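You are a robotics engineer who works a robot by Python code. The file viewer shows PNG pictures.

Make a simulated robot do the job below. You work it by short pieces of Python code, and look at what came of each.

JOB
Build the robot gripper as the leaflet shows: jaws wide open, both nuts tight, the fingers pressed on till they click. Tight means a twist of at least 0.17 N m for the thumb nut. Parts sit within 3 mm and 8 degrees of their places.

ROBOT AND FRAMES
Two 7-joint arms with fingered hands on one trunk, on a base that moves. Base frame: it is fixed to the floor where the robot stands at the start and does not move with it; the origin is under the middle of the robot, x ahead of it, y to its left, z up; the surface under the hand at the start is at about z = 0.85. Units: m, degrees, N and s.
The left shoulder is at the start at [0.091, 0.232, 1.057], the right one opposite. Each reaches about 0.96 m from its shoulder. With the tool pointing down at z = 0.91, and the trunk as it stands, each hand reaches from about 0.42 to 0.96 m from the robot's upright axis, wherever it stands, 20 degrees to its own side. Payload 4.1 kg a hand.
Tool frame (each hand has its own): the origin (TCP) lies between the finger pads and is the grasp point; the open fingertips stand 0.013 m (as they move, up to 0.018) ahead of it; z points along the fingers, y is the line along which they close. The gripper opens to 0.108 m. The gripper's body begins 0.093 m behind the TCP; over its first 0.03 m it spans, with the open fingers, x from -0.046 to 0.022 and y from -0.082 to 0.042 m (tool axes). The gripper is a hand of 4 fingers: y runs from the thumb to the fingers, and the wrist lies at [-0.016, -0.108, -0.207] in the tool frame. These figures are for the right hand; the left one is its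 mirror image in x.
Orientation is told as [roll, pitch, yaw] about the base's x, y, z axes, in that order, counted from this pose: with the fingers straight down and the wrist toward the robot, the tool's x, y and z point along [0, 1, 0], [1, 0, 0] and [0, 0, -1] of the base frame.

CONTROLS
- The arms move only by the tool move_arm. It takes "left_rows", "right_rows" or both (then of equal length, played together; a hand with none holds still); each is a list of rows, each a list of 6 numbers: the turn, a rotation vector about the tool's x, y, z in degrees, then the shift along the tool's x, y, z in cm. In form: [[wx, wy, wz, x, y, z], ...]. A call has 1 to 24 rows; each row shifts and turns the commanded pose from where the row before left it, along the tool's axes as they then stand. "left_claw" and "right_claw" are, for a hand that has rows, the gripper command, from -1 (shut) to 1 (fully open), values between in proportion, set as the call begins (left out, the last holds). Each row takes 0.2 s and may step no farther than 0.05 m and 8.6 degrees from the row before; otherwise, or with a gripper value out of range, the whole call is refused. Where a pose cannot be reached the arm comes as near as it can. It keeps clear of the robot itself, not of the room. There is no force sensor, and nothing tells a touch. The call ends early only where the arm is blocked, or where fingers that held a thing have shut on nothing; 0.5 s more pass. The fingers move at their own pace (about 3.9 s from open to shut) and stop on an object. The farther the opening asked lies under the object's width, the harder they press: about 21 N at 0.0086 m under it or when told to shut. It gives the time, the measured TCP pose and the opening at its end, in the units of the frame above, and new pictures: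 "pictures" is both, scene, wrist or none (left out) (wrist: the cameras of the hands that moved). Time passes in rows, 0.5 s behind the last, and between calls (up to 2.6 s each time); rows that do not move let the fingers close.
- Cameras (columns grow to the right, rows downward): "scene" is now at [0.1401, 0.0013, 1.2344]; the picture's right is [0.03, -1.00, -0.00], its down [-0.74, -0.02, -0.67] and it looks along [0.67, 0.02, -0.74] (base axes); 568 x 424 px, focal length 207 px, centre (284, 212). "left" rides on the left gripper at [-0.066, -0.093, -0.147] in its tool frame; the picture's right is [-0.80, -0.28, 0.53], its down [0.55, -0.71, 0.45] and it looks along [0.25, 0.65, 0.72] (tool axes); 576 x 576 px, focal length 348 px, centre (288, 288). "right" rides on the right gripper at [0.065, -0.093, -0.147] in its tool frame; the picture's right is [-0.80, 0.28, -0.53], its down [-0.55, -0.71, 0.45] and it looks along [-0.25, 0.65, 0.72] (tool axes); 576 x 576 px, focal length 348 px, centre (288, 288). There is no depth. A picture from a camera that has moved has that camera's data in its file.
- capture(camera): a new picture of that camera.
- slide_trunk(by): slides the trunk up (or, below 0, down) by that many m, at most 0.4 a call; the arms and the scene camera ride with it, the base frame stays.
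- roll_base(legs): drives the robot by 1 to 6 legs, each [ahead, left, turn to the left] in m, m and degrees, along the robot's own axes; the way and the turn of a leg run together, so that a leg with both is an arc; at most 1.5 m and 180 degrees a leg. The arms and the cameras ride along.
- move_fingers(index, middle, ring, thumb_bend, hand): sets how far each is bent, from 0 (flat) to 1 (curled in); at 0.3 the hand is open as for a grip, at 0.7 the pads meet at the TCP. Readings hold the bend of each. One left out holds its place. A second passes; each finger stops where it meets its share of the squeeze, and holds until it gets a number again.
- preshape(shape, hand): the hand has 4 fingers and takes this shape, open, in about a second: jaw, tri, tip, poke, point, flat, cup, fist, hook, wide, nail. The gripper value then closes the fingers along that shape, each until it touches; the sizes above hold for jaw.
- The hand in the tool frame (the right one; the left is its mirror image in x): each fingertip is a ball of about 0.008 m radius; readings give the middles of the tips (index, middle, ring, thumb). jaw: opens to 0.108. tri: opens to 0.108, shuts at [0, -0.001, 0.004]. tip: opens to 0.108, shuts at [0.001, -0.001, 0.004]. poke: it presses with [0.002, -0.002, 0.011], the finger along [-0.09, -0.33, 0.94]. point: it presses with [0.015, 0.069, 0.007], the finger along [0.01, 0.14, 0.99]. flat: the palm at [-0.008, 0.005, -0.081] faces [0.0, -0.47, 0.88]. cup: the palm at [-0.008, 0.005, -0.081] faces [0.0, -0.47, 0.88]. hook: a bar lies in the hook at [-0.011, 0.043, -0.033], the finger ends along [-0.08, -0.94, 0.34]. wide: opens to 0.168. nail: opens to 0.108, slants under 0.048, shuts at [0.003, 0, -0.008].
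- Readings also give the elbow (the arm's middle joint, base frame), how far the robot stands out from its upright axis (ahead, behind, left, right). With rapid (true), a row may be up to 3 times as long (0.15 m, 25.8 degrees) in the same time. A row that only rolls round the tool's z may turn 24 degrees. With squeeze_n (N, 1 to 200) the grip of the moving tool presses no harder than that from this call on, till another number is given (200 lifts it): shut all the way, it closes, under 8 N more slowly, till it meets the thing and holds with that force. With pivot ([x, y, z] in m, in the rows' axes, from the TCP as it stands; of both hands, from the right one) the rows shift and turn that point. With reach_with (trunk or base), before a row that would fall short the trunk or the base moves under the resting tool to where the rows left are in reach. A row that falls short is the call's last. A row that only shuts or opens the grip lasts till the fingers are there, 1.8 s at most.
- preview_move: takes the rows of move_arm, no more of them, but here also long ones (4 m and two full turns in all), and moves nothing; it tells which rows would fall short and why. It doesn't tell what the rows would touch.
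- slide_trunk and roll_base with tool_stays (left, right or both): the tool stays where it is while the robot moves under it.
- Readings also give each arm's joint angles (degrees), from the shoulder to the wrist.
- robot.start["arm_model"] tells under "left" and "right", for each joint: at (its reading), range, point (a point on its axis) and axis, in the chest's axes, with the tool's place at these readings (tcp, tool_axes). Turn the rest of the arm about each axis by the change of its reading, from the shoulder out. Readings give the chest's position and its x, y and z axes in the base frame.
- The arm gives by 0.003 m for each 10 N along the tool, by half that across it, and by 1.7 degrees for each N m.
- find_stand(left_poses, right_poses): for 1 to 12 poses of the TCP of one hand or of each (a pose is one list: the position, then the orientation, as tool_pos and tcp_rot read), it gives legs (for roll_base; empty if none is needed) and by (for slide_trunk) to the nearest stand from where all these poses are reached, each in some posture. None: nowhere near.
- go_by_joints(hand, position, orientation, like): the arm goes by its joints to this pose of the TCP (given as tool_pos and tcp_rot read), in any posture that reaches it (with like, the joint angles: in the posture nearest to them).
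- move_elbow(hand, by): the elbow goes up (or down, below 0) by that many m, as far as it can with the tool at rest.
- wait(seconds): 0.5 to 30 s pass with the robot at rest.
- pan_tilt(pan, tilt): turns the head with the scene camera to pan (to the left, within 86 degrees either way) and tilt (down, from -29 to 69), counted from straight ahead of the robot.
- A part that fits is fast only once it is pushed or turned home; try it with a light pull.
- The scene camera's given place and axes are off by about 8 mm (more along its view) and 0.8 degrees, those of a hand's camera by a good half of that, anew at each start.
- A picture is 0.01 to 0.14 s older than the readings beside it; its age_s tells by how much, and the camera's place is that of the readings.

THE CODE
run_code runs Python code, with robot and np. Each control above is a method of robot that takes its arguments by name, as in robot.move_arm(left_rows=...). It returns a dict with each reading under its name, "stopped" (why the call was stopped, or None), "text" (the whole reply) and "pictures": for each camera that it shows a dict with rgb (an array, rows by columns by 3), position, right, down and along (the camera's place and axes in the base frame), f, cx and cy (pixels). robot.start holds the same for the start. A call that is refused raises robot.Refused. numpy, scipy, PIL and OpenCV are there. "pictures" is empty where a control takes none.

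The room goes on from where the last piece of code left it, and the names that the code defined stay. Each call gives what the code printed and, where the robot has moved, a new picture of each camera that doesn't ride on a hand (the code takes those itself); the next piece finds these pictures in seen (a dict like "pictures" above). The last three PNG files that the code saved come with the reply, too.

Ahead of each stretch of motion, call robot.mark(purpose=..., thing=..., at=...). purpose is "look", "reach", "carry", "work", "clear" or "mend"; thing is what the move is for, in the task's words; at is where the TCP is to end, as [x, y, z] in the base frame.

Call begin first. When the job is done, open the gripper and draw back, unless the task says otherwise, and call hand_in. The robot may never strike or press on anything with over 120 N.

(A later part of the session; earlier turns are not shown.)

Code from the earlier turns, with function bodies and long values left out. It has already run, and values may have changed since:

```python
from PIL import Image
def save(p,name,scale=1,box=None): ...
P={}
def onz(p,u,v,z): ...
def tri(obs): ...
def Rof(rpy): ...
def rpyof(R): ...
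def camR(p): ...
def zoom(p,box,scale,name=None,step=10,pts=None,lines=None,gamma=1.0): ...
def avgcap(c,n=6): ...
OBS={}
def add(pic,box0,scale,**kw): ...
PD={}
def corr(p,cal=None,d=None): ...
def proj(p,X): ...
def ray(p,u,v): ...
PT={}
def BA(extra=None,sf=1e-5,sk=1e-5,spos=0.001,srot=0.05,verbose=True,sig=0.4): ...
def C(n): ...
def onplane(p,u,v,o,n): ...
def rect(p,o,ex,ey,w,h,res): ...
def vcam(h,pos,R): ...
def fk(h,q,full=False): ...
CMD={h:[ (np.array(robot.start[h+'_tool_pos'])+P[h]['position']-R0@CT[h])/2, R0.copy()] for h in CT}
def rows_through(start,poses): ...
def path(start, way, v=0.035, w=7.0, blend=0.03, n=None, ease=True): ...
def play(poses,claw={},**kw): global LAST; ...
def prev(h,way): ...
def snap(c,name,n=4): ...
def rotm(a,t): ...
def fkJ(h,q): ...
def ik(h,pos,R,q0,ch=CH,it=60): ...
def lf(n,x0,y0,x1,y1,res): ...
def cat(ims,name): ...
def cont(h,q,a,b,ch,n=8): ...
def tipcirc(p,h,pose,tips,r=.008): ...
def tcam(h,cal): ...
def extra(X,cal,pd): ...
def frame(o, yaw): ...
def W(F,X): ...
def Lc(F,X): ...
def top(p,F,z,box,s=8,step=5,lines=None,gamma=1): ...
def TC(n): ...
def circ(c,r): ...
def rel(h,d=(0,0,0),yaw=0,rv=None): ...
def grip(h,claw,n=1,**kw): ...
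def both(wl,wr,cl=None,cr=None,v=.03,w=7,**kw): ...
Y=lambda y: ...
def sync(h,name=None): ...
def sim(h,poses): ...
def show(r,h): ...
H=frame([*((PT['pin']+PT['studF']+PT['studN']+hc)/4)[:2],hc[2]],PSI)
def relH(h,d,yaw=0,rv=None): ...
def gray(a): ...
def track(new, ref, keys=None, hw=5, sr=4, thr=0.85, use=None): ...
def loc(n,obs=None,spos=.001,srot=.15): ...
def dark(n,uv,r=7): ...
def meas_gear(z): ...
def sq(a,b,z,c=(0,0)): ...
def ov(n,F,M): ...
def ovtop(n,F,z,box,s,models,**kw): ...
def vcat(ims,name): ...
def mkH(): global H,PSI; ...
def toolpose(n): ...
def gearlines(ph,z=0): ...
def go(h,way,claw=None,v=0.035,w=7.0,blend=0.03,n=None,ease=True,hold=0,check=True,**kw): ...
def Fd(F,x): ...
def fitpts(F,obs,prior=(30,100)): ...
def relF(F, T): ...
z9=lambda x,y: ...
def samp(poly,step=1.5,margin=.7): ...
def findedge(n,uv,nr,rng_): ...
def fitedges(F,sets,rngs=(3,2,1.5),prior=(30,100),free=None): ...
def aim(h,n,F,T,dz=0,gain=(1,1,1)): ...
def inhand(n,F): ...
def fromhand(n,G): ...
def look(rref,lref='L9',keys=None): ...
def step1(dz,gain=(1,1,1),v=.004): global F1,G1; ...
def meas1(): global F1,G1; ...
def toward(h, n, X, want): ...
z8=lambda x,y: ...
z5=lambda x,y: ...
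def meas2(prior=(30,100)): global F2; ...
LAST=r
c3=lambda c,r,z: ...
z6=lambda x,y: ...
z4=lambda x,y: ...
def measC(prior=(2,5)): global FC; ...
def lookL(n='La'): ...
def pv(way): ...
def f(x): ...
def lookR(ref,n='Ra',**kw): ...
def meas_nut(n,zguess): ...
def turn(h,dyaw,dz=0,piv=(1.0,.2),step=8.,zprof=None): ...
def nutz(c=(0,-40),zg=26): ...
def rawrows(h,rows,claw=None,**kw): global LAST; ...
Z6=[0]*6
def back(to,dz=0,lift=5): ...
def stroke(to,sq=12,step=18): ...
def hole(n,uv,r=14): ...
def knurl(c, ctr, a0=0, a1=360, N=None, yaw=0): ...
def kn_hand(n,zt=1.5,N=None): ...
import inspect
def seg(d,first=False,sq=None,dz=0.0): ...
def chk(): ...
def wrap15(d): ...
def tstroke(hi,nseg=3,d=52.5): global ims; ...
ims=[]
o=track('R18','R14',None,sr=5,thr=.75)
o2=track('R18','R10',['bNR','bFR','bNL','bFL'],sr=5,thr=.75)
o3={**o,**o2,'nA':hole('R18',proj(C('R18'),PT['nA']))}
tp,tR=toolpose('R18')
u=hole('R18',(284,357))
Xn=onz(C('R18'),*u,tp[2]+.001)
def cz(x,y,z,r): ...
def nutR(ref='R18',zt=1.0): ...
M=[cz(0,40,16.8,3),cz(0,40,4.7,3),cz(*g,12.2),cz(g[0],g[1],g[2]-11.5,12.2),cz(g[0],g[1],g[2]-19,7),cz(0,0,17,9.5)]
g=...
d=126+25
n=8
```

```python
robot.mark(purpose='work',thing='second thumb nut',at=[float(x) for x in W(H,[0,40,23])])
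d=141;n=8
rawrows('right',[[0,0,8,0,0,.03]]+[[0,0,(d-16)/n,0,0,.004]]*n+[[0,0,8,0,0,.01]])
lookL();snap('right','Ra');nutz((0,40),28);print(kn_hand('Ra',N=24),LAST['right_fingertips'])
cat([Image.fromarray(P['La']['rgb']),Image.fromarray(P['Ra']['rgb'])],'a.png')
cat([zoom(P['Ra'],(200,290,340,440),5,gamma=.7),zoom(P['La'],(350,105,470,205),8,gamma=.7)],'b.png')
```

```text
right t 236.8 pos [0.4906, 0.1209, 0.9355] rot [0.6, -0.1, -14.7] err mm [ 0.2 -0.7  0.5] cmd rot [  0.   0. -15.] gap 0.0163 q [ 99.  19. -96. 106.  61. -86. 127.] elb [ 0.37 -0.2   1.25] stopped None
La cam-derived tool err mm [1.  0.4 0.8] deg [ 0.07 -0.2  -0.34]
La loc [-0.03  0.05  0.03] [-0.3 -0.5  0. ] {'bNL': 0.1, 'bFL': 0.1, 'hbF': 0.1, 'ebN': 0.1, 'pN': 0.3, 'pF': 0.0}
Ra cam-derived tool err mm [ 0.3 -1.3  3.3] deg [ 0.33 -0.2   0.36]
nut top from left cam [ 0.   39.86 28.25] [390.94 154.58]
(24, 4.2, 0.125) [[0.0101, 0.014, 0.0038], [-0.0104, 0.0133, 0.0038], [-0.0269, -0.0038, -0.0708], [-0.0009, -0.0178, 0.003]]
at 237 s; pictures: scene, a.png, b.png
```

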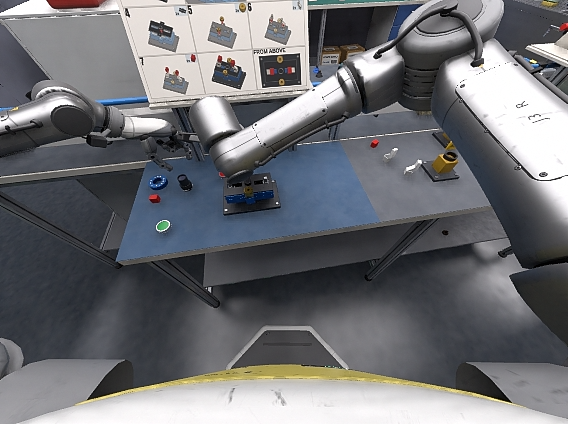

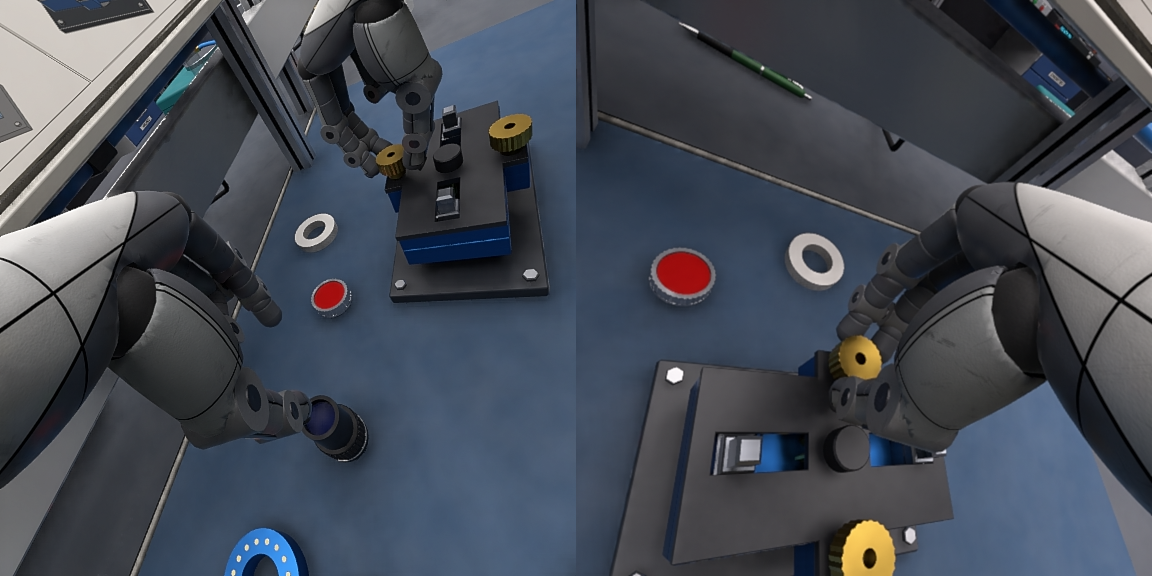

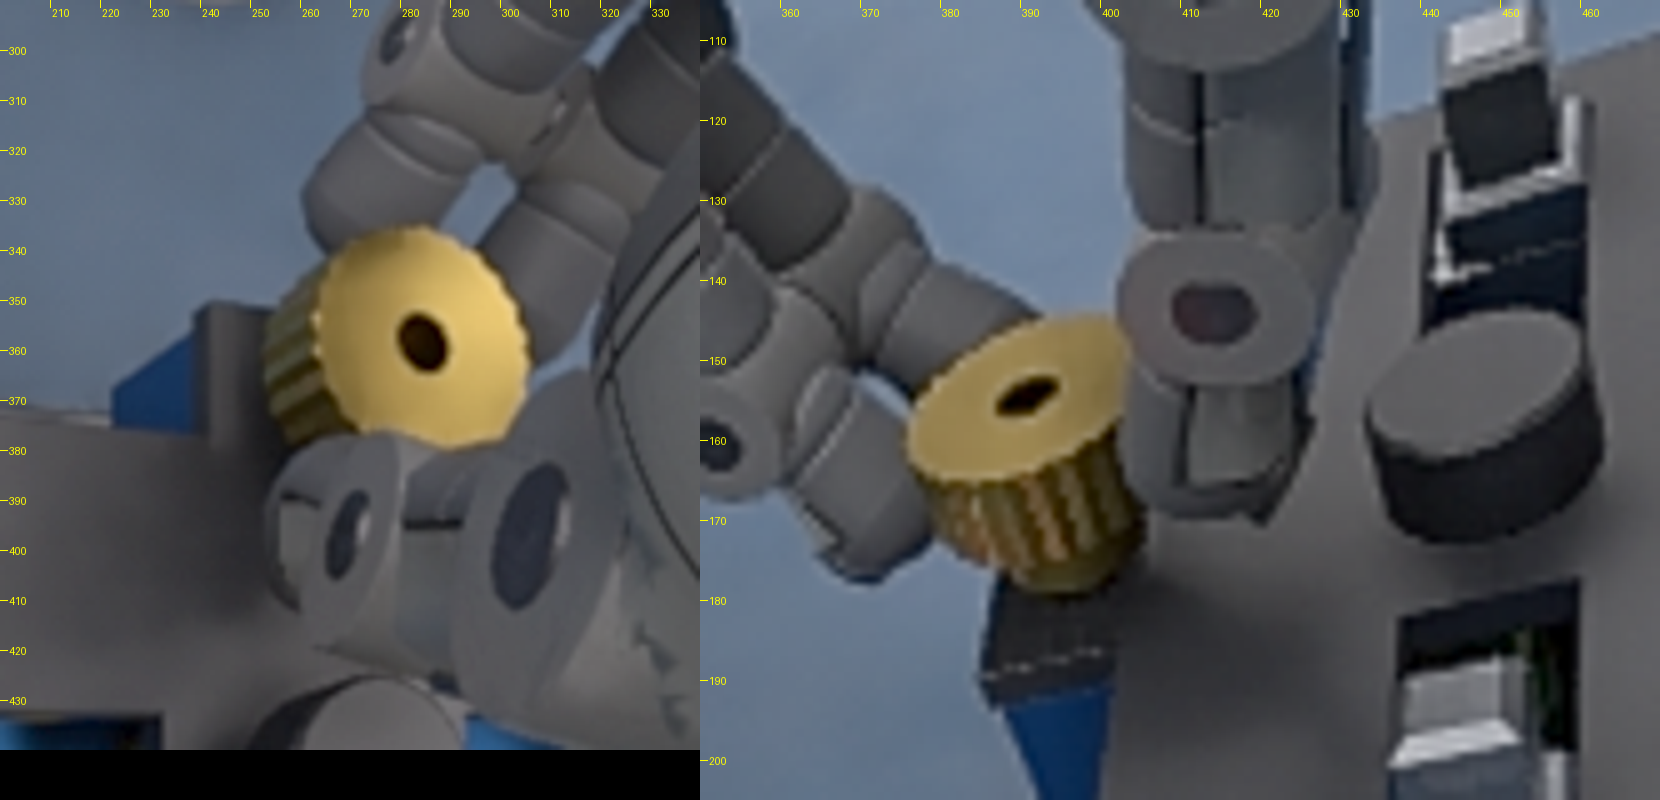

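```python
zs=[]
for i in range(2):
    back(126,lift=6);stroke(-35)
    lookL();snap('right','Ra');zs.append(nutz((0,40),27));print(kn_hand('Ra',N=24),LAST['right_fingertips'])
cat([zoom(P['Ra'],(200,290,340,440),5,gamma=.7),zoom(P['La'],(350,105,470,205),8,gamma=.7)],'b.png')
```

```text
right t 240.5 pos [0.4921, 0.1227, 0.9366] rot [-0.2, -0.2, 126.2] err mm [ 0.3 -0.2  1.6] cmd rot [  0.   0. 126.] gap 0.0307 q [ 88.  23. -74.  78. 121. -68. -62.] elb [ 0.37 -0.24  1.19] stopped None
right t 244.2 pos [0.4895, 0.1209, 0.9354] rot [0.2, 0.0, -34.7] err mm [-0.7 -0.9  0.8] cmd rot [  0.   0. -35.] gap 0.0152 q [  94.   14.  -88.   99.   66. -102.  139.] elb [ 0.37 -0.17  1.21] stopped None
La cam-derived tool err mm [0.8 0.3 1. ] deg [ 0.08 -0.21 -0.33]
La loc [-0.04  0.06  0.04] [-0.2 -0.5 -0.1] {'bNL': 0.1, 'bFL': 0.0, 'hbF': 0.1, 'ebN': 0.0, 'pN': 0.2, 'pF': 0.1}
Ra cam-derived tool err mm [ 1.  -0.2  3.6] deg [-0.06 -0.13  0.46]
nut top from left cam [ 0.   39.68 27.51] [391.42 155.44]
(24, 2.2, 0.127) [[0.0097, 0.0148, 0.0048], [-0.0108, 0.0133, 0.0024], [-0.0264, -0.0055, -0.0711], [-0.0016, -0.0174, 0.0028]]
right t 247.9 pos [0.4926, 0.1239, 0.9361] rot [-0.6, -0.1, 126.5] err mm [0.8 1.  1.5] cmd rot [  0.   0. 126.] gap 0.0331 q [ 86.  22. -72.  78. 119. -69. -61.] elb [ 0.38 -0.24  1.18] stopped None
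right t 251.8 pos [0.4893, 0.1212, 0.9352] rot [0.2, 0.0, -34.5] err mm [-0.9 -0.6  1. ] cmd rot [  0.   0. -35.] gap 0.0189 q [  94.   14.  -88.   99.   66. -102.  139.] elb [ 0.37 -0.17  1.21] stopped None
La cam-derived tool err mm [0.8 0.2 0.9] deg [ 0.08 -0.2  -0.34]
La loc [-0.01  0.09  0.03] [-0.1 -0.7 -0.3] {'bNL': 0.1, 'bFL': 0.1, 'hbF': 0.1, 'ebN': 0.0, 'ebF': 0.3, 'pN': 0.2, 'pF': 0.0}
Ra cam-derived tool err mm [ 0.1 -0.3  2.1] deg [ 0.13 -0.1   0.48]
nut top from left cam [ 0.   39.81 27.15] [391.07 155.57]
(24, 11.0, 0.143) [[0.0094, 0.0166, 0.0044], [-0.0093, 0.0146, 0.0033], [-0.0269, -0.0057, -0.071], [0.0, -0.0174, 0.003]]
at 252 s; pictures: scene, b.png
```

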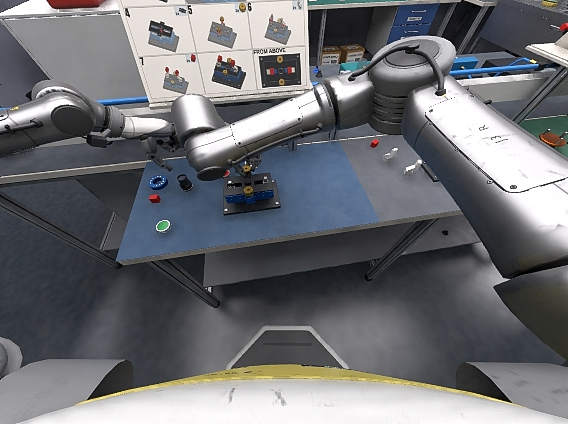

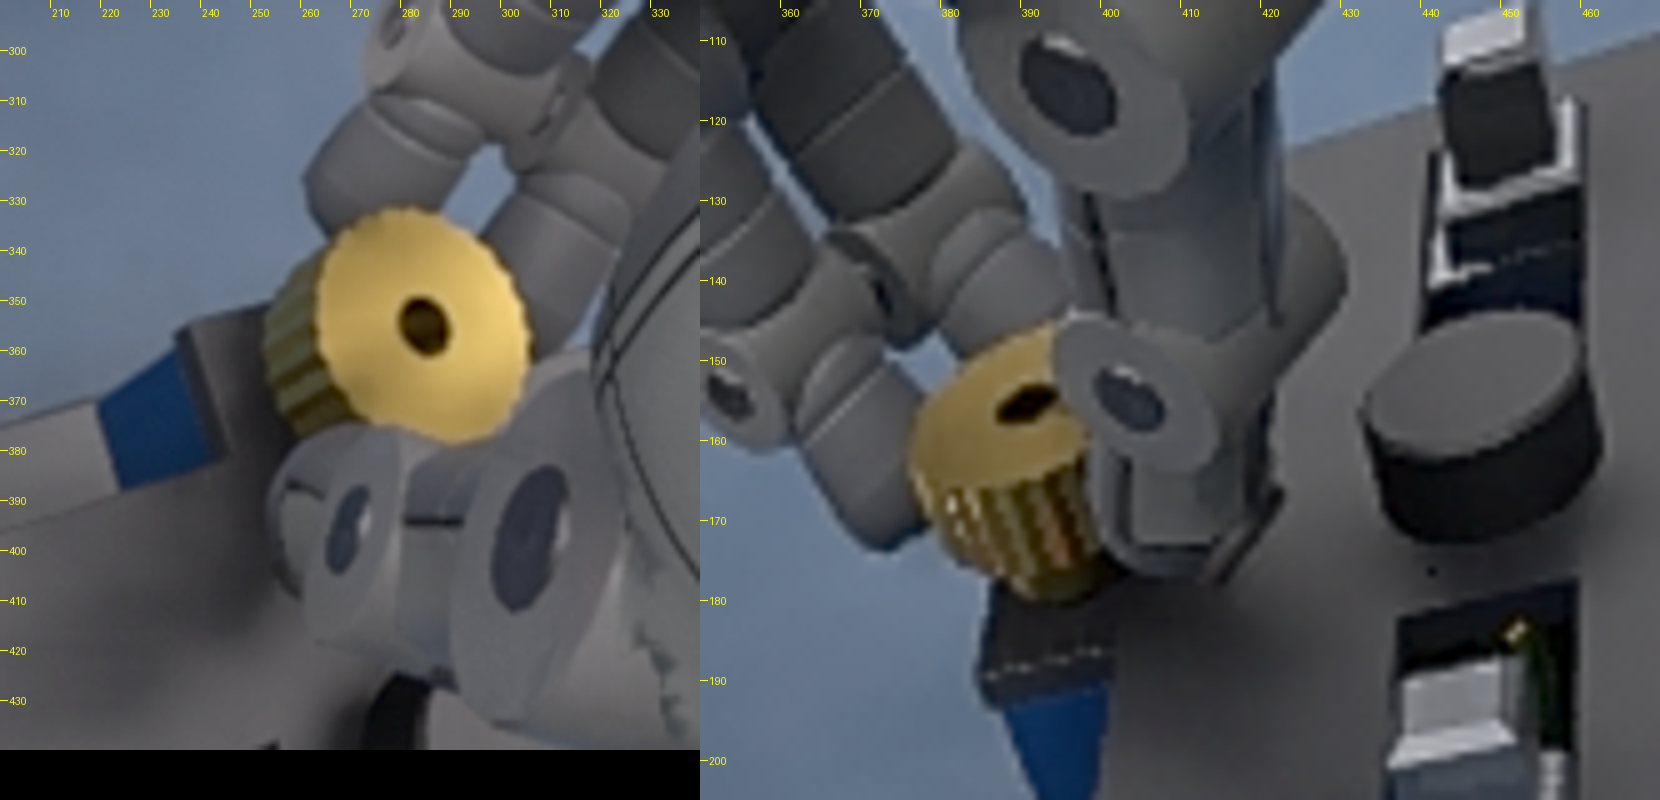

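```python
for i in range(6):
    back(126,dz=-.1,lift=7);stroke(-35)
    lookL();z=nutz((0,40),26);zs.append(z)
    if z is not None and z<24.45: break
print(zs)
snap('right','Ra')
cat([zoom(P['Ra'],(200,290,340,440),5,gamma=.7),zoom(P['La'],(350,105,470,205),8,gamma=.7)],'b.png')
```

```text
right t 255.4 pos [0.4925, 0.1242, 0.9357] rot [-0.2, -0.4, 126.5] err mm [0.7 1.3 1.6] cmd rot [  0.   0. 126.] gap 0.032 q [ 86.  22. -72.  78. 119. -70. -61.] elb [ 0.38 -0.24  1.18] stopped None
right t 259.1 pos [0.4908, 0.1225, 0.9348] rot [0.3, -0.1, -34.8] err mm [0.6 0.7 1.1] cmd rot [  0.   0. -35.] gap 0.0164 q [  95.   14.  -88.   99.   66. -101.  139.] elb [ 0.37 -0.17  1.21] stopped None
La cam-derived tool err mm [1.1 0.5 0.9] deg [ 0.06 -0.21 -0.33]
La loc [-0.03  0.05 -0.  ] [-0.3 -0.4  0. ] {'bNL': 0.1, 'bFL': 0.1, 'hbF': 0.1, 'ebN': 0.1, 'pN': 0.2, 'pF': 0.1}
nut top from left cam [ 0.   40.09 26.78] [391.4  156.16]
right t 262.6 pos [0.4911, 0.1223, 0.9341] rot [-0.5, 0.0, 126.4] err mm [-0.7 -0.6  0.5] cmd rot [  0.   0. 126.] gap 0.031 q [ 86.  23. -72.  78. 120. -69. -61.] elb [ 0.38 -0.25  1.18] stopped None
right t 266.3 pos [0.4918, 0.1219, 0.9345] rot [0.3, -0.1, -34.8] err mm [1.6 0.1 1.3] cmd rot [  0.   0. -35.] gap 0.0125 q [  94.   14.  -88.   98.   66. -102.  139.] elb [ 0.37 -0.17  1.21] stopped None
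La cam-derived tool err mm [1.  0.2 0.9] deg [ 0.07 -0.2  -0.35]
La loc [-0.03  0.06  0.03] [-0.2 -0.6 -0.1] {'bNL': 0.1, 'bFL': 0.0, 'hbF': 0.1, 'ebN': 0.1, 'pN': 0.3, 'pF': 0.1}
nut top from left cam [ 0.   40.38 26.25] [391.   156.98]
right t 270.4 pos [0.4923, 0.1244, 0.9338] rot [-0.2, -0.1, 126.1] err mm [0.5 1.5 0.7] cmd rot [  0.   0. 126.] gap 0.0302 q [ 86.  22. -72.  78. 119. -69. -61.] elb [ 0.38 -0.25  1.18] stopped None
right t 274.1 pos [0.4887, 0.1203, 0.9339] rot [0.3, 0.0, -34.7] err mm [-1.5 -1.5  1.2] cmd rot [  0.   0. -35.] gap 0.0146 q [  94.   13.  -88.   99.   65. -102.  139.] elb [ 0.37 -0.17  1.21] stopped None
La cam-derived tool err mm [0.4 0.2 0.7] deg [ 0.09 -0.17 -0.33]
La loc [-0.03  0.04  0.01] [-0.2 -0.5 -0.1] {'bNL': 0.1, 'bFL': 0.1, 'hbF': 0.1, 'ebN': 0.1, 'pN': 0.2, 'pF': 0.1}
nut top from left cam [ 0.   39.68 26.09] [391.28 156.78]
right t 278.0 pos [0.4927, 0.1223, 0.9327] rot [-0.1, -0.1, 126.5] err mm [ 0.9 -0.6  0.1] cmd rot [  0.   0. 126.] gap 0.0308 q [ 86.  22. -72.  77. 120. -70. -61.] elb [ 0.38 -0.24  1.18] stopped None
right t 281.7 pos [0.4898, 0.1219, 0.9322] rot [0.2, -0.3, -34.6] err mm [-0.4  0.1  0. ] cmd rot [  0.   0. -35.] gap 0.0155 q [  94.   13.  -88.   99.   65. -103.  138.] elb [ 0.37 -0.17  1.2 ] stopped None
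La cam-derived tool err mm [0.8 0.5 0.9] deg [ 0.06 -0.21 -0.33]
La loc [-0.04  0.07  0.03] [-0.3 -0.3 -0.1] {'bNL': 0.2, 'bFL': 0.1, 'hbF': 0.1, 'ebN': 0.0, 'pN': 0.2, 'pF': 0.1}
nut top from left cam [-0.   39.79 25.51] [391.96 157.23]
right t 285.5 pos [0.4931, 0.1239, 0.9329] rot [-0.2, -0.3, 126.4] err mm [1.3 1.  0.8] cmd rot [  0.   0. 126.] gap 0.0303 q [ 86.  22. -72.  77. 119. -70. -61.] elb [ 0.38 -0.24  1.18] stopped None
right t 289.2 pos [0.492, 0.1205, 0.9335] rot [0.4, -0.1, -34.7] err mm [ 1.8 -1.3  1.8] cmd rot [  0.   0. -35.] gap 0.0138 q [  94.   13.  -88.   98.   65. -102.  139.] elb [ 0.37 -0.17  1.2 ] stopped None
La cam-derived tool err mm [-0.  -0.   0.1] deg [ 0.13 -0.05 -0.23]
La loc [-0.04 -0.04 -0.01] [ 0.2 -0.2  0.5] {'bNL': 0.2, 'bFL': 0.1, 'hbF': 0.2, 'ebN': 0.1, 'pN': 0.2, 'pF': 0.0}
nut top from left cam [ 0.   40.24 25.01] [391.46 157.99]
right t 293.1 pos [0.4926, 0.1225, 0.932] rot [-0.1, -0.1, 126.4] err mm [ 0.8 -0.4  0.4] cmd rot [  0.   0. 126.] gap 0.0332 q [ 86.  22. -72.  77. 119. -69. -61.] elb [ 0.38 -0.24  1.18] stopped None
right t 296.8 pos [0.4903, 0.1205, 0.9324] rot [-0.1, 0.0, -34.8] err mm [ 0.1 -1.3  1.2] cmd rot [  0.   0. -35.] gap 0.0181 q [  93.   13.  -87.   98.   65. -103.  138.] elb [ 0.37 -0.17  1.2 ] stopped None
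La cam-derived tool err mm [0.3 0.2 0.3] deg [ 0.11 -0.07 -0.22]
La loc [-0.03 -0.06 -0.06] [ 0.2 -0.1  0.5] {'bNL': 0.2, 'bFL': 0.0, 'hbF': 0.0, 'ebN': 0.2, 'pN': 0.1, 'pF': 0.1}
nut top from left cam [-0.   39.76 24.74] [392.59 158.2 ]
[np.float64(27.508321275379387), np.float64(27.14557579432708), np.float64(26.775748886956997), np.float64(26.253331578454777), np.float64(26.09162813623389), np.float64(25.510346597287793), np.float64(25.009177746610046), np.float64(24.738978797110732)]
Ra cam-derived tool err mm [ 1.3 -0.8  1.8] deg [-0.13  0.03  0.31]
at 297 s; pictures: scene, b.png
```

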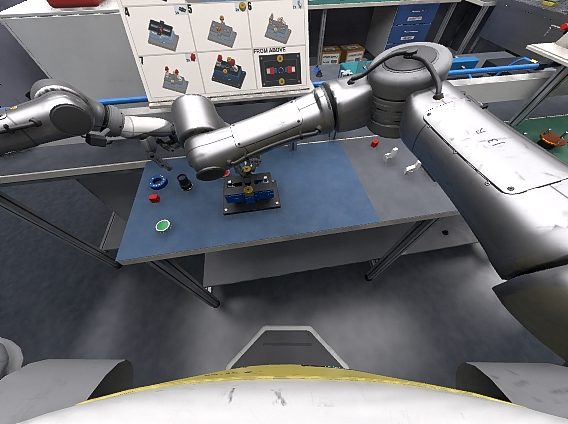

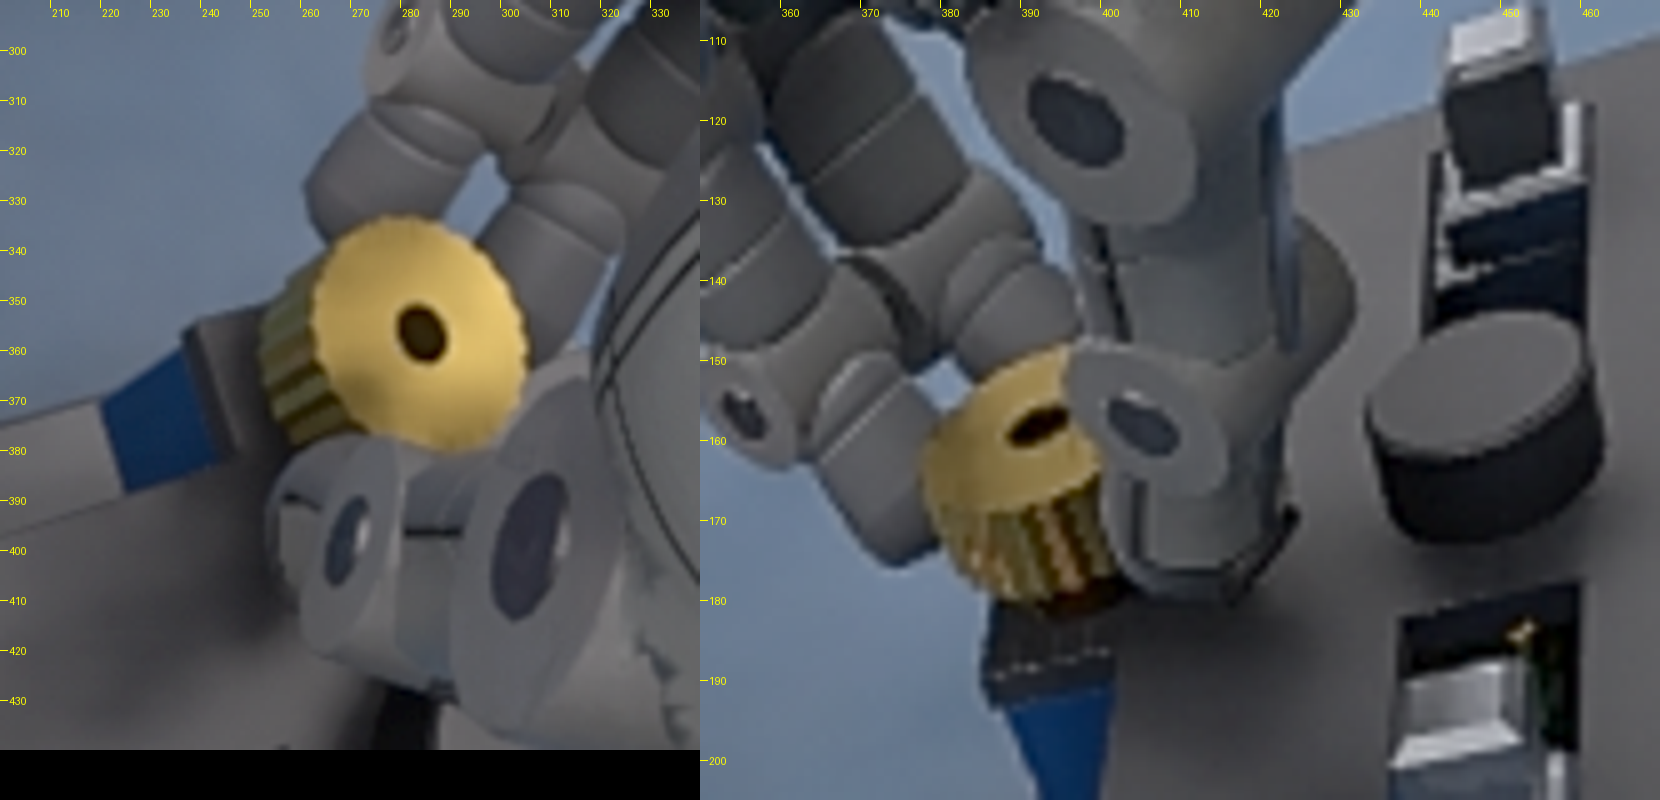

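```python
def tight_stroke(dz):
    global ims
    back(126,dz=dz,lift=7)
    rawrows('right',[Z6,Z6],claw=-1,squeeze_n=200)
    ims=[];p0=chk();small=False;full=0
    while True:
        y=rpyof(CMD['right'][1])[2];d=10 if small else 37.5
        if y-d<-36: d=y+35
        if d<6: return False
        seg(d,dz=d/360);p=chk();lag=(p-p0+2.5)%15-2.5;p0=p;print('   turn',round(d,1),'lag',round(lag,1))
        if small:
            full=full+1 if lag>.82*d else 0
            if full>=2: return True
        if lag>2.5: small=True
r=tight_stroke(-.7);print(r);cat(ims[-4:],'a.png')
```

```text
right t 300.3 pos [0.4923, 0.1237, 0.9307] rot [-0.5, -0.2, 126.4] err mm [0.5 0.8 0.2] cmd rot [  0.   0. 126.] gap 0.0318 q [ 86.  22. -72.  78. 119. -69. -61.] elb [ 0.38 -0.24  1.18] stopped None
right t 302.0 pos [0.4933, 0.1233, 0.9309] rot [-0.4, 0.0, 126.3] err mm [1.5 0.4 0.4] cmd rot [  0.   0. 126.] gap 0.0169 q [ 86.  22. -72.  78. 119. -69. -61.] elb [ 0.38 -0.24  1.18] stopped None
Ra cam-derived tool err mm [0.4 0.9 2.4] deg [ 0.33 -0.27  0.3 ]
  knurl (24, 12.5, 0.147) [[9.0, 15.5, 3.8], [-10.0, 14.1, 3.2], [-0.1, -17.3, 2.8]]
right t 303.1 pos [0.4917, 0.122, 0.9311] rot [-0.1, 0.2, 88.7] err mm [-0.2 -0.2  0.7] cmd rot [ 0.   0.  88.5] gap 0.016 q [ 91.  32. -87.  99.  98. -39.  -8.] elb [ 0.37 -0.3   1.22] stopped None
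Ra cam-derived tool err mm [ 1.3 -1.2  0.9] deg [-0.02 -0.04  0.09]
  knurl (24, 13.4, 0.138) [[9.0, 15.5, 3.8], [-10.2, 12.7, 3.3], [-0.1, -17.3, 2.8]]
   turn 37.5 lag 0.9
right t 304.3 pos [0.4924, 0.1206, 0.9311] rot [0.0, -0.4, 51.1] err mm [ 0.9 -1.1  0.8] cmd rot [ 0.  0. 51.] gap 0.0156 q [ 90.  33. -92. 110.  54. -47.  61.] elb [ 0.37 -0.3   1.21] stopped None
Ra cam-derived tool err mm [ 0.6 -0.2  1.7] deg [ 0.14 -0.29  0.19]
  knurl (24, 0.7, 0.099) [[9.5, 16.1, 3.9], [-10.2, 12.7, 3.3], [-0.1, -17.3, 2.8]]
   turn 37.5 lag 2.3
right t 305.4 pos [0.492, 0.1223, 0.9306] rot [0.3, -0.5, 13.8] err mm [1.1 0.9 0.4] cmd rot [ 0.   0.  13.5] gap 0.0157 q [ 89.  26. -90. 111.  46. -76.  99.] elb [ 0.38 -0.26  1.2 ] stopped None
Ra cam-derived tool err mm [2.8 0.  1.6] deg [ 0.5  -0.32  0.36]
  knurl (24, 7.4, 0.13) [[9.7, 14.7, 3.9], [-8.7, 13.8, 3.7], [-0.1, -17.3, 2.8]]
   turn 37.5 lag 6.7
right t 306.1 pos [0.491, 0.1242, 0.9318] rot [0.2, -0.5, 3.9] err mm [0.2 2.7 1.7] cmd rot [0.  0.  3.5] gap 0.0157 q [ 89.  23. -89. 110.  48. -84. 108.] elb [ 0.38 -0.24  1.19] stopped None
Ra cam-derived tool err mm [0.7 2.9 2.2] deg [ 0.21 -0.6   0.4 ]
  knurl (24, 3.1, 0.129) [[9.9, 13.8, 4.4], [-9.0, 14.2, 4.0], [-0.1, -17.3, 2.8]]
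   turn 10 lag 10.7
right t 306.8 pos [0.491, 0.1245, 0.9318] rot [0.3, -0.3, -6.3] err mm [0.4 3.  1.7] cmd rot [ 0.   0.  -6.5] gap 0.0152 q [ 90.  21. -88. 108.  52. -90. 116.] elb [ 0.38 -0.23  1.19] stopped None
Ra cam-derived tool err mm [0.6 1.5 2.3] deg [ 0.19 -0.39  0.23]
  knurl (24, 5.9, 0.139) [[9.9, 13.8, 4.4], [-9.0, 14.2, 4.0], [-0.1, -17.3, 2.8]]
   turn 10 lag 2.8
right t 307.5 pos [0.4911, 0.1244, 0.9319] rot [0.4, -0.3, -15.7] err mm [0.7 2.8 1.8] cmd rot [  0.    0.  -16.5] gap 0.0151 q [ 90.  18. -87. 105.  54. -96. 123.] elb [ 0.38 -0.21  1.18] stopped None
Ra cam-derived tool err mm [2.3 1.9 3.4] deg [ 0.13 -0.42  0.68]
  knurl (24, 8.2, 0.146) [[9.9, 13.8, 4.4], [-9.0, 14.2, 4.0], [0.3, -18.4, 2.5]]
   turn 10 lag 2.3
right t 308.2 pos [0.4908, 0.1241, 0.9318] rot [-0.1, -0.3, -25.9] err mm [0.5 2.4 1.8] cmd rot [  0.    0.  -26.5] gap 0.0152 q [  91.   15.  -87.  102.   59. -101.  131.] elb [ 0.37 -0.19  1.19] stopped None
Ra cam-derived tool err mm [1.2 0.2 2.4] deg [-0.31 -0.37  0.65]
  knurl (24, 14.5, 0.122) [[9.9, 13.8, 4.4], [-9.0, 14.2, 4.0], [0.3, -18.4, 2.5]]
   turn 10 lag 6.3
right t 308.9 pos [0.4907, 0.1211, 0.9314] rot [-0.1, -0.4, -34.5] err mm [ 0.5 -0.7  1.4] cmd rot [  0.   0. -35.] gap 0.0151 q [  94.   13.  -88.   98.   65. -102.  138.] elb [ 0.37 -0.17  1.2 ] stopped None
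Ra cam-derived tool err mm [ 0.3 -1.8  3. ] deg [-0.33 -0.19  0.57]
  knurl (24, 8.0, 0.15) [[10.3, 15.0, 3.9], [-9.5, 12.8, 3.7], [0.3, -18.4, 2.5]]
   turn 8.5 lag 8.5
False
at 309 s; pictures: scene, a.png
```

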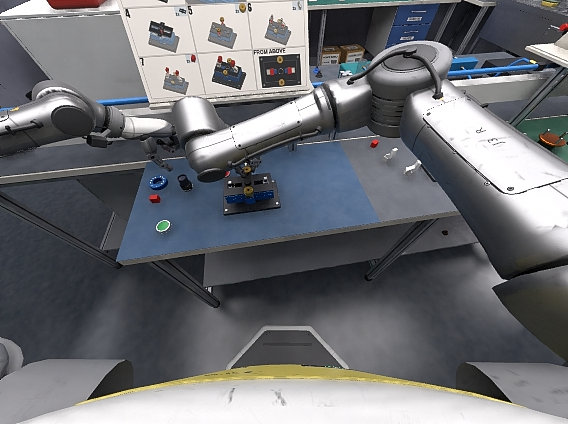

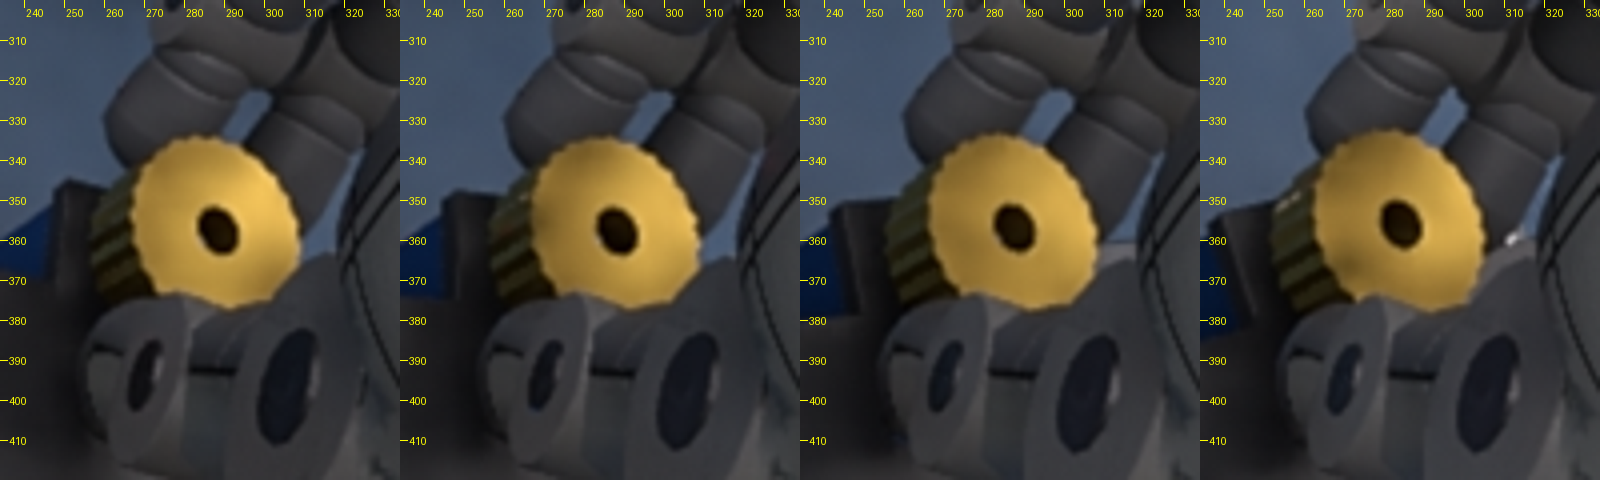

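```python
back(100,dz=0,lift=8)
rawrows('right',[Z6,Z6,Z6],claw=-1,squeeze_n=200)
ims=[];p0=chk();lags=[]
for i in range(5):
    seg(10);p=chk();lag=(p-p0+2.5)%15-2.5;p0=p;lags.append(lag);print('   lag',round(lag,1))
    if i>=2 and sum(lags[-2:])>17.5: break
cat(ims[-4:],'a.png')
```

```text
right t 312.1 pos [0.493, 0.1226, 0.9324] rot [-0.2, 0.0, 100.3] err mm [1.1 0.2 2.4] cmd rot [  0.   0. 100.] gap 0.033 q [ 91.  30. -84.  93. 111. -45. -29.] elb [ 0.37 -0.28  1.23] stopped None
right t 314.2 pos [0.4934, 0.1231, 0.9323] rot [-0.2, -0.1, 100.2] err mm [1.5 0.7 2.3] cmd rot [  0.   0. 100.] gap 0.0155 q [ 91.  30. -84.  93. 111. -45. -29.] elb [ 0.37 -0.28  1.23] stopped None
Ra cam-derived tool err mm [2.  0.6 4.8] deg [ 0.18 -0.33  0.09]
  knurl (24, 9.2, 0.137) [[11.2, 15.1, 4.0], [-10.1, 13.7, 2.7], [-0.6, -17.0, 3.2]]
right t 314.9 pos [0.4944, 0.1224, 0.9305] rot [0.0, 0.2, 90.4] err mm [2.5 0.1 0.5] cmd rot [ 0.  0. 90.] gap 0.0149 q [ 94.  32. -90.  98. 104. -37. -12.] elb [ 0.37 -0.28  1.24] stopped None
Ra cam-derived tool err mm [2.3 0.5 4.1] deg [-0.03 -0.01  0.42]
  knurl (24, 3.2, 0.148) [[10.3, 15.7, 5.0], [-9.7, 11.9, 3.1], [-0.6, -17.0, 3.2]]
   lag 9.0
right t 315.6 pos [0.4954, 0.1231, 0.9319] rot [-0.2, -0.1, 80.3] err mm [3.6 1.  1.9] cmd rot [ 0.  0. 80.] gap 0.0144 q [ 98.  33. -97. 102.  90. -29.  11.] elb [ 0.37 -0.29  1.26] stopped None
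Ra cam-derived tool err mm [ 2.3 -0.   3.1] deg [ 0.05 -0.38  0.09]
  knurl (24, 13.5, 0.144) [[11.2, 16.1, 4.7], [-9.9, 11.4, 3.0], [-0.6, -17.0, 3.2]]
   lag 10.3
right t 316.4 pos [0.4944, 0.122, 0.9326] rot [-0.1, -0.2, 70.3] err mm [2.6 0.1 2.6] cmd rot [ 0.  0. 70.] gap 0.015 q [  98.   33. -101.  106.   73.  -29.   35.] elb [ 0.36 -0.29  1.27] stopped None
Ra cam-derived tool err mm [1.4 0.3 3. ] deg [ 0.15 -0.19  0.39]
  knurl (24, 8.5, 0.114) [[10.0, 15.2, 4.4], [-9.9, 11.8, 3.1], [-0.6, -17.0, 3.2]]
   lag 10.0
at 316 s; pictures: scene, a.png
```

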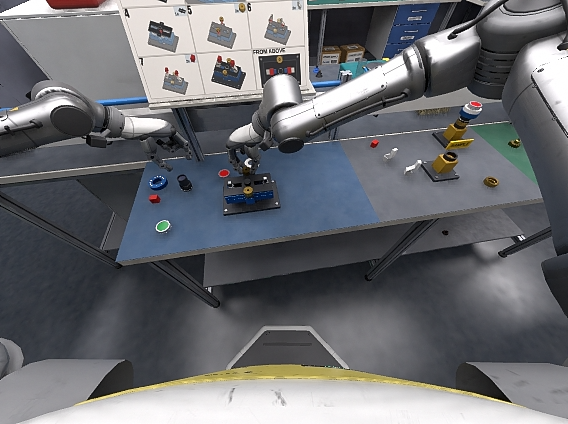

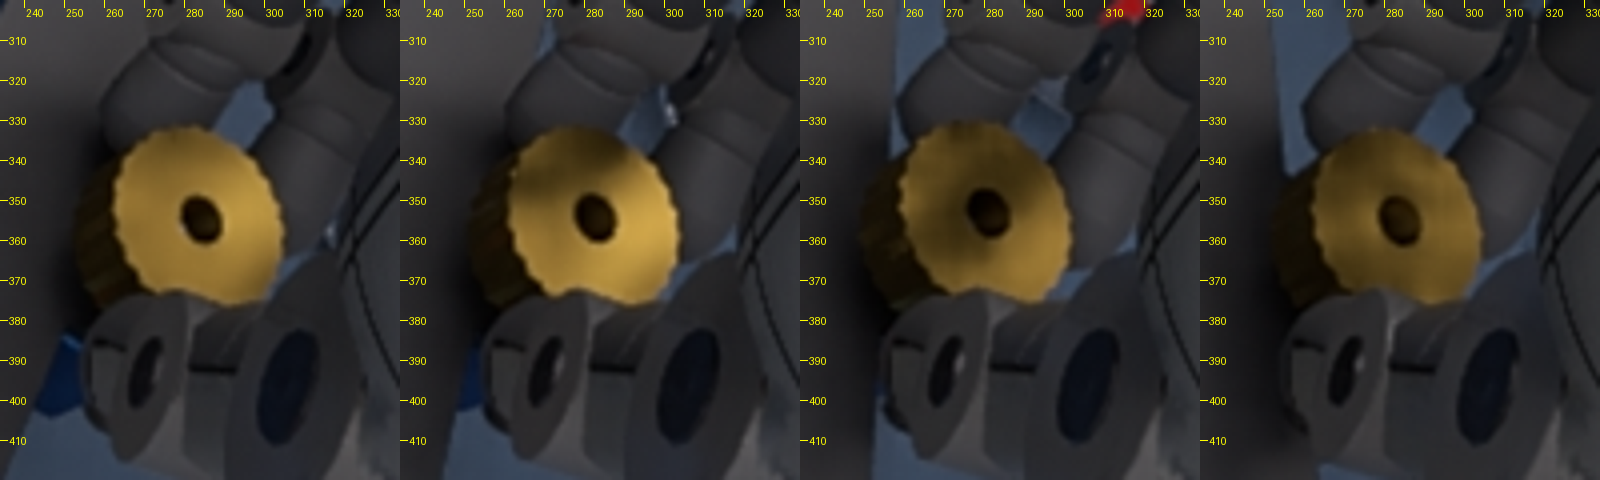

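```python
print(list(P.keys()))
def around(n,X,r,s,**kw):
    u=proj(C(n),X).astype(int);return zoom(P[n],(u[0]-r,u[1]-r,u[0]+r,u[1]+r),s,**kw)
c1=np.array([.623,-.353,.88]);c2=np.array([.559,-.41,.88])
for n in P:
    try:
        c=C(n)
        for nm,X in(('f1',c1),('f2',c2)):
            u=proj(c,X);d=(X-c['position'])@c['along']
            if 0<u[0]<576 and 0<u[1]<576 and 0<d<.5 and P[n].get('cam')=='right': print(n,nm,u.round(),round(d,3),np.round(c['position'],3))
    except Exception as e: pass
cat([zoom(P['R16'],(350,470,576,576),7,gamma=1.1)],'a.png')
cat([zoom(P['R15'],(310,470,540,576),7,gamma=1.1)],'b.png')
cat([around('R9',c1,50,7),around('right',c2,50,7)],'c.png')
```

```text
['scene', 'left', 'right', 'leaf', 'L1', 'S2', 'R0', 'L2', 'S3', 'R1', 'L3', 'R2', 'L4', 'R3', 'L5', 'L6', 'R4', 'S4', 'L7', 'R5', 'L8', 'R6', 'L9', 'R7', 'La', 'Ra', 'R8', 'R9', 'R10', 'R11', 'Rb', 'R12', 'R13', 'L10', 'R14', 'R15', 'N1', 'N2', 'R16', 'R17', 'R18']
right f1 [127. 330.] 0.459 [ 0.424 -0.377  1.348]
right f2 [139. 394.] 0.432 [ 0.424 -0.377  1.348]
R0 f1 [127. 329.] 0.46 [ 0.424 -0.375  1.349]
R0 f2 [139. 393.] 0.433 [ 0.424 -0.375  1.349]
R1 f1 [307. 481.] 0.335 [ 0.423 -0.259  1.193]
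R2 f1 [307. 478.] 0.336 [ 0.423 -0.261  1.193]
R3 f1 [307. 478.] 0.336 [ 0.423 -0.26   1.193]
R4 f1 [469. 563.] 0.307 [ 0.377 -0.11   1.122]
R9 f1 [132. 467.] 0.138 [ 0.613 -0.385  1.044]
R15 f1 [458. 509.] 0.226 [ 0.415 -0.468  1.046]
R15 f2 [366. 551.] 0.178 [ 0.415 -0.468  1.046]
R16 f1 [511. 511.] 0.202 [ 0.414 -0.468  1.013]
R16 f2 [421. 561.] 0.155 [ 0.414 -0.468  1.013]
R17 f1 [516. 514.] 0.201 [ 0.412 -0.467  1.011]
R17 f2 [426. 565.] 0.153 [ 0.412 -0.467  1.011]
at 316 s; pictures: a.png, b.png, c.png
```

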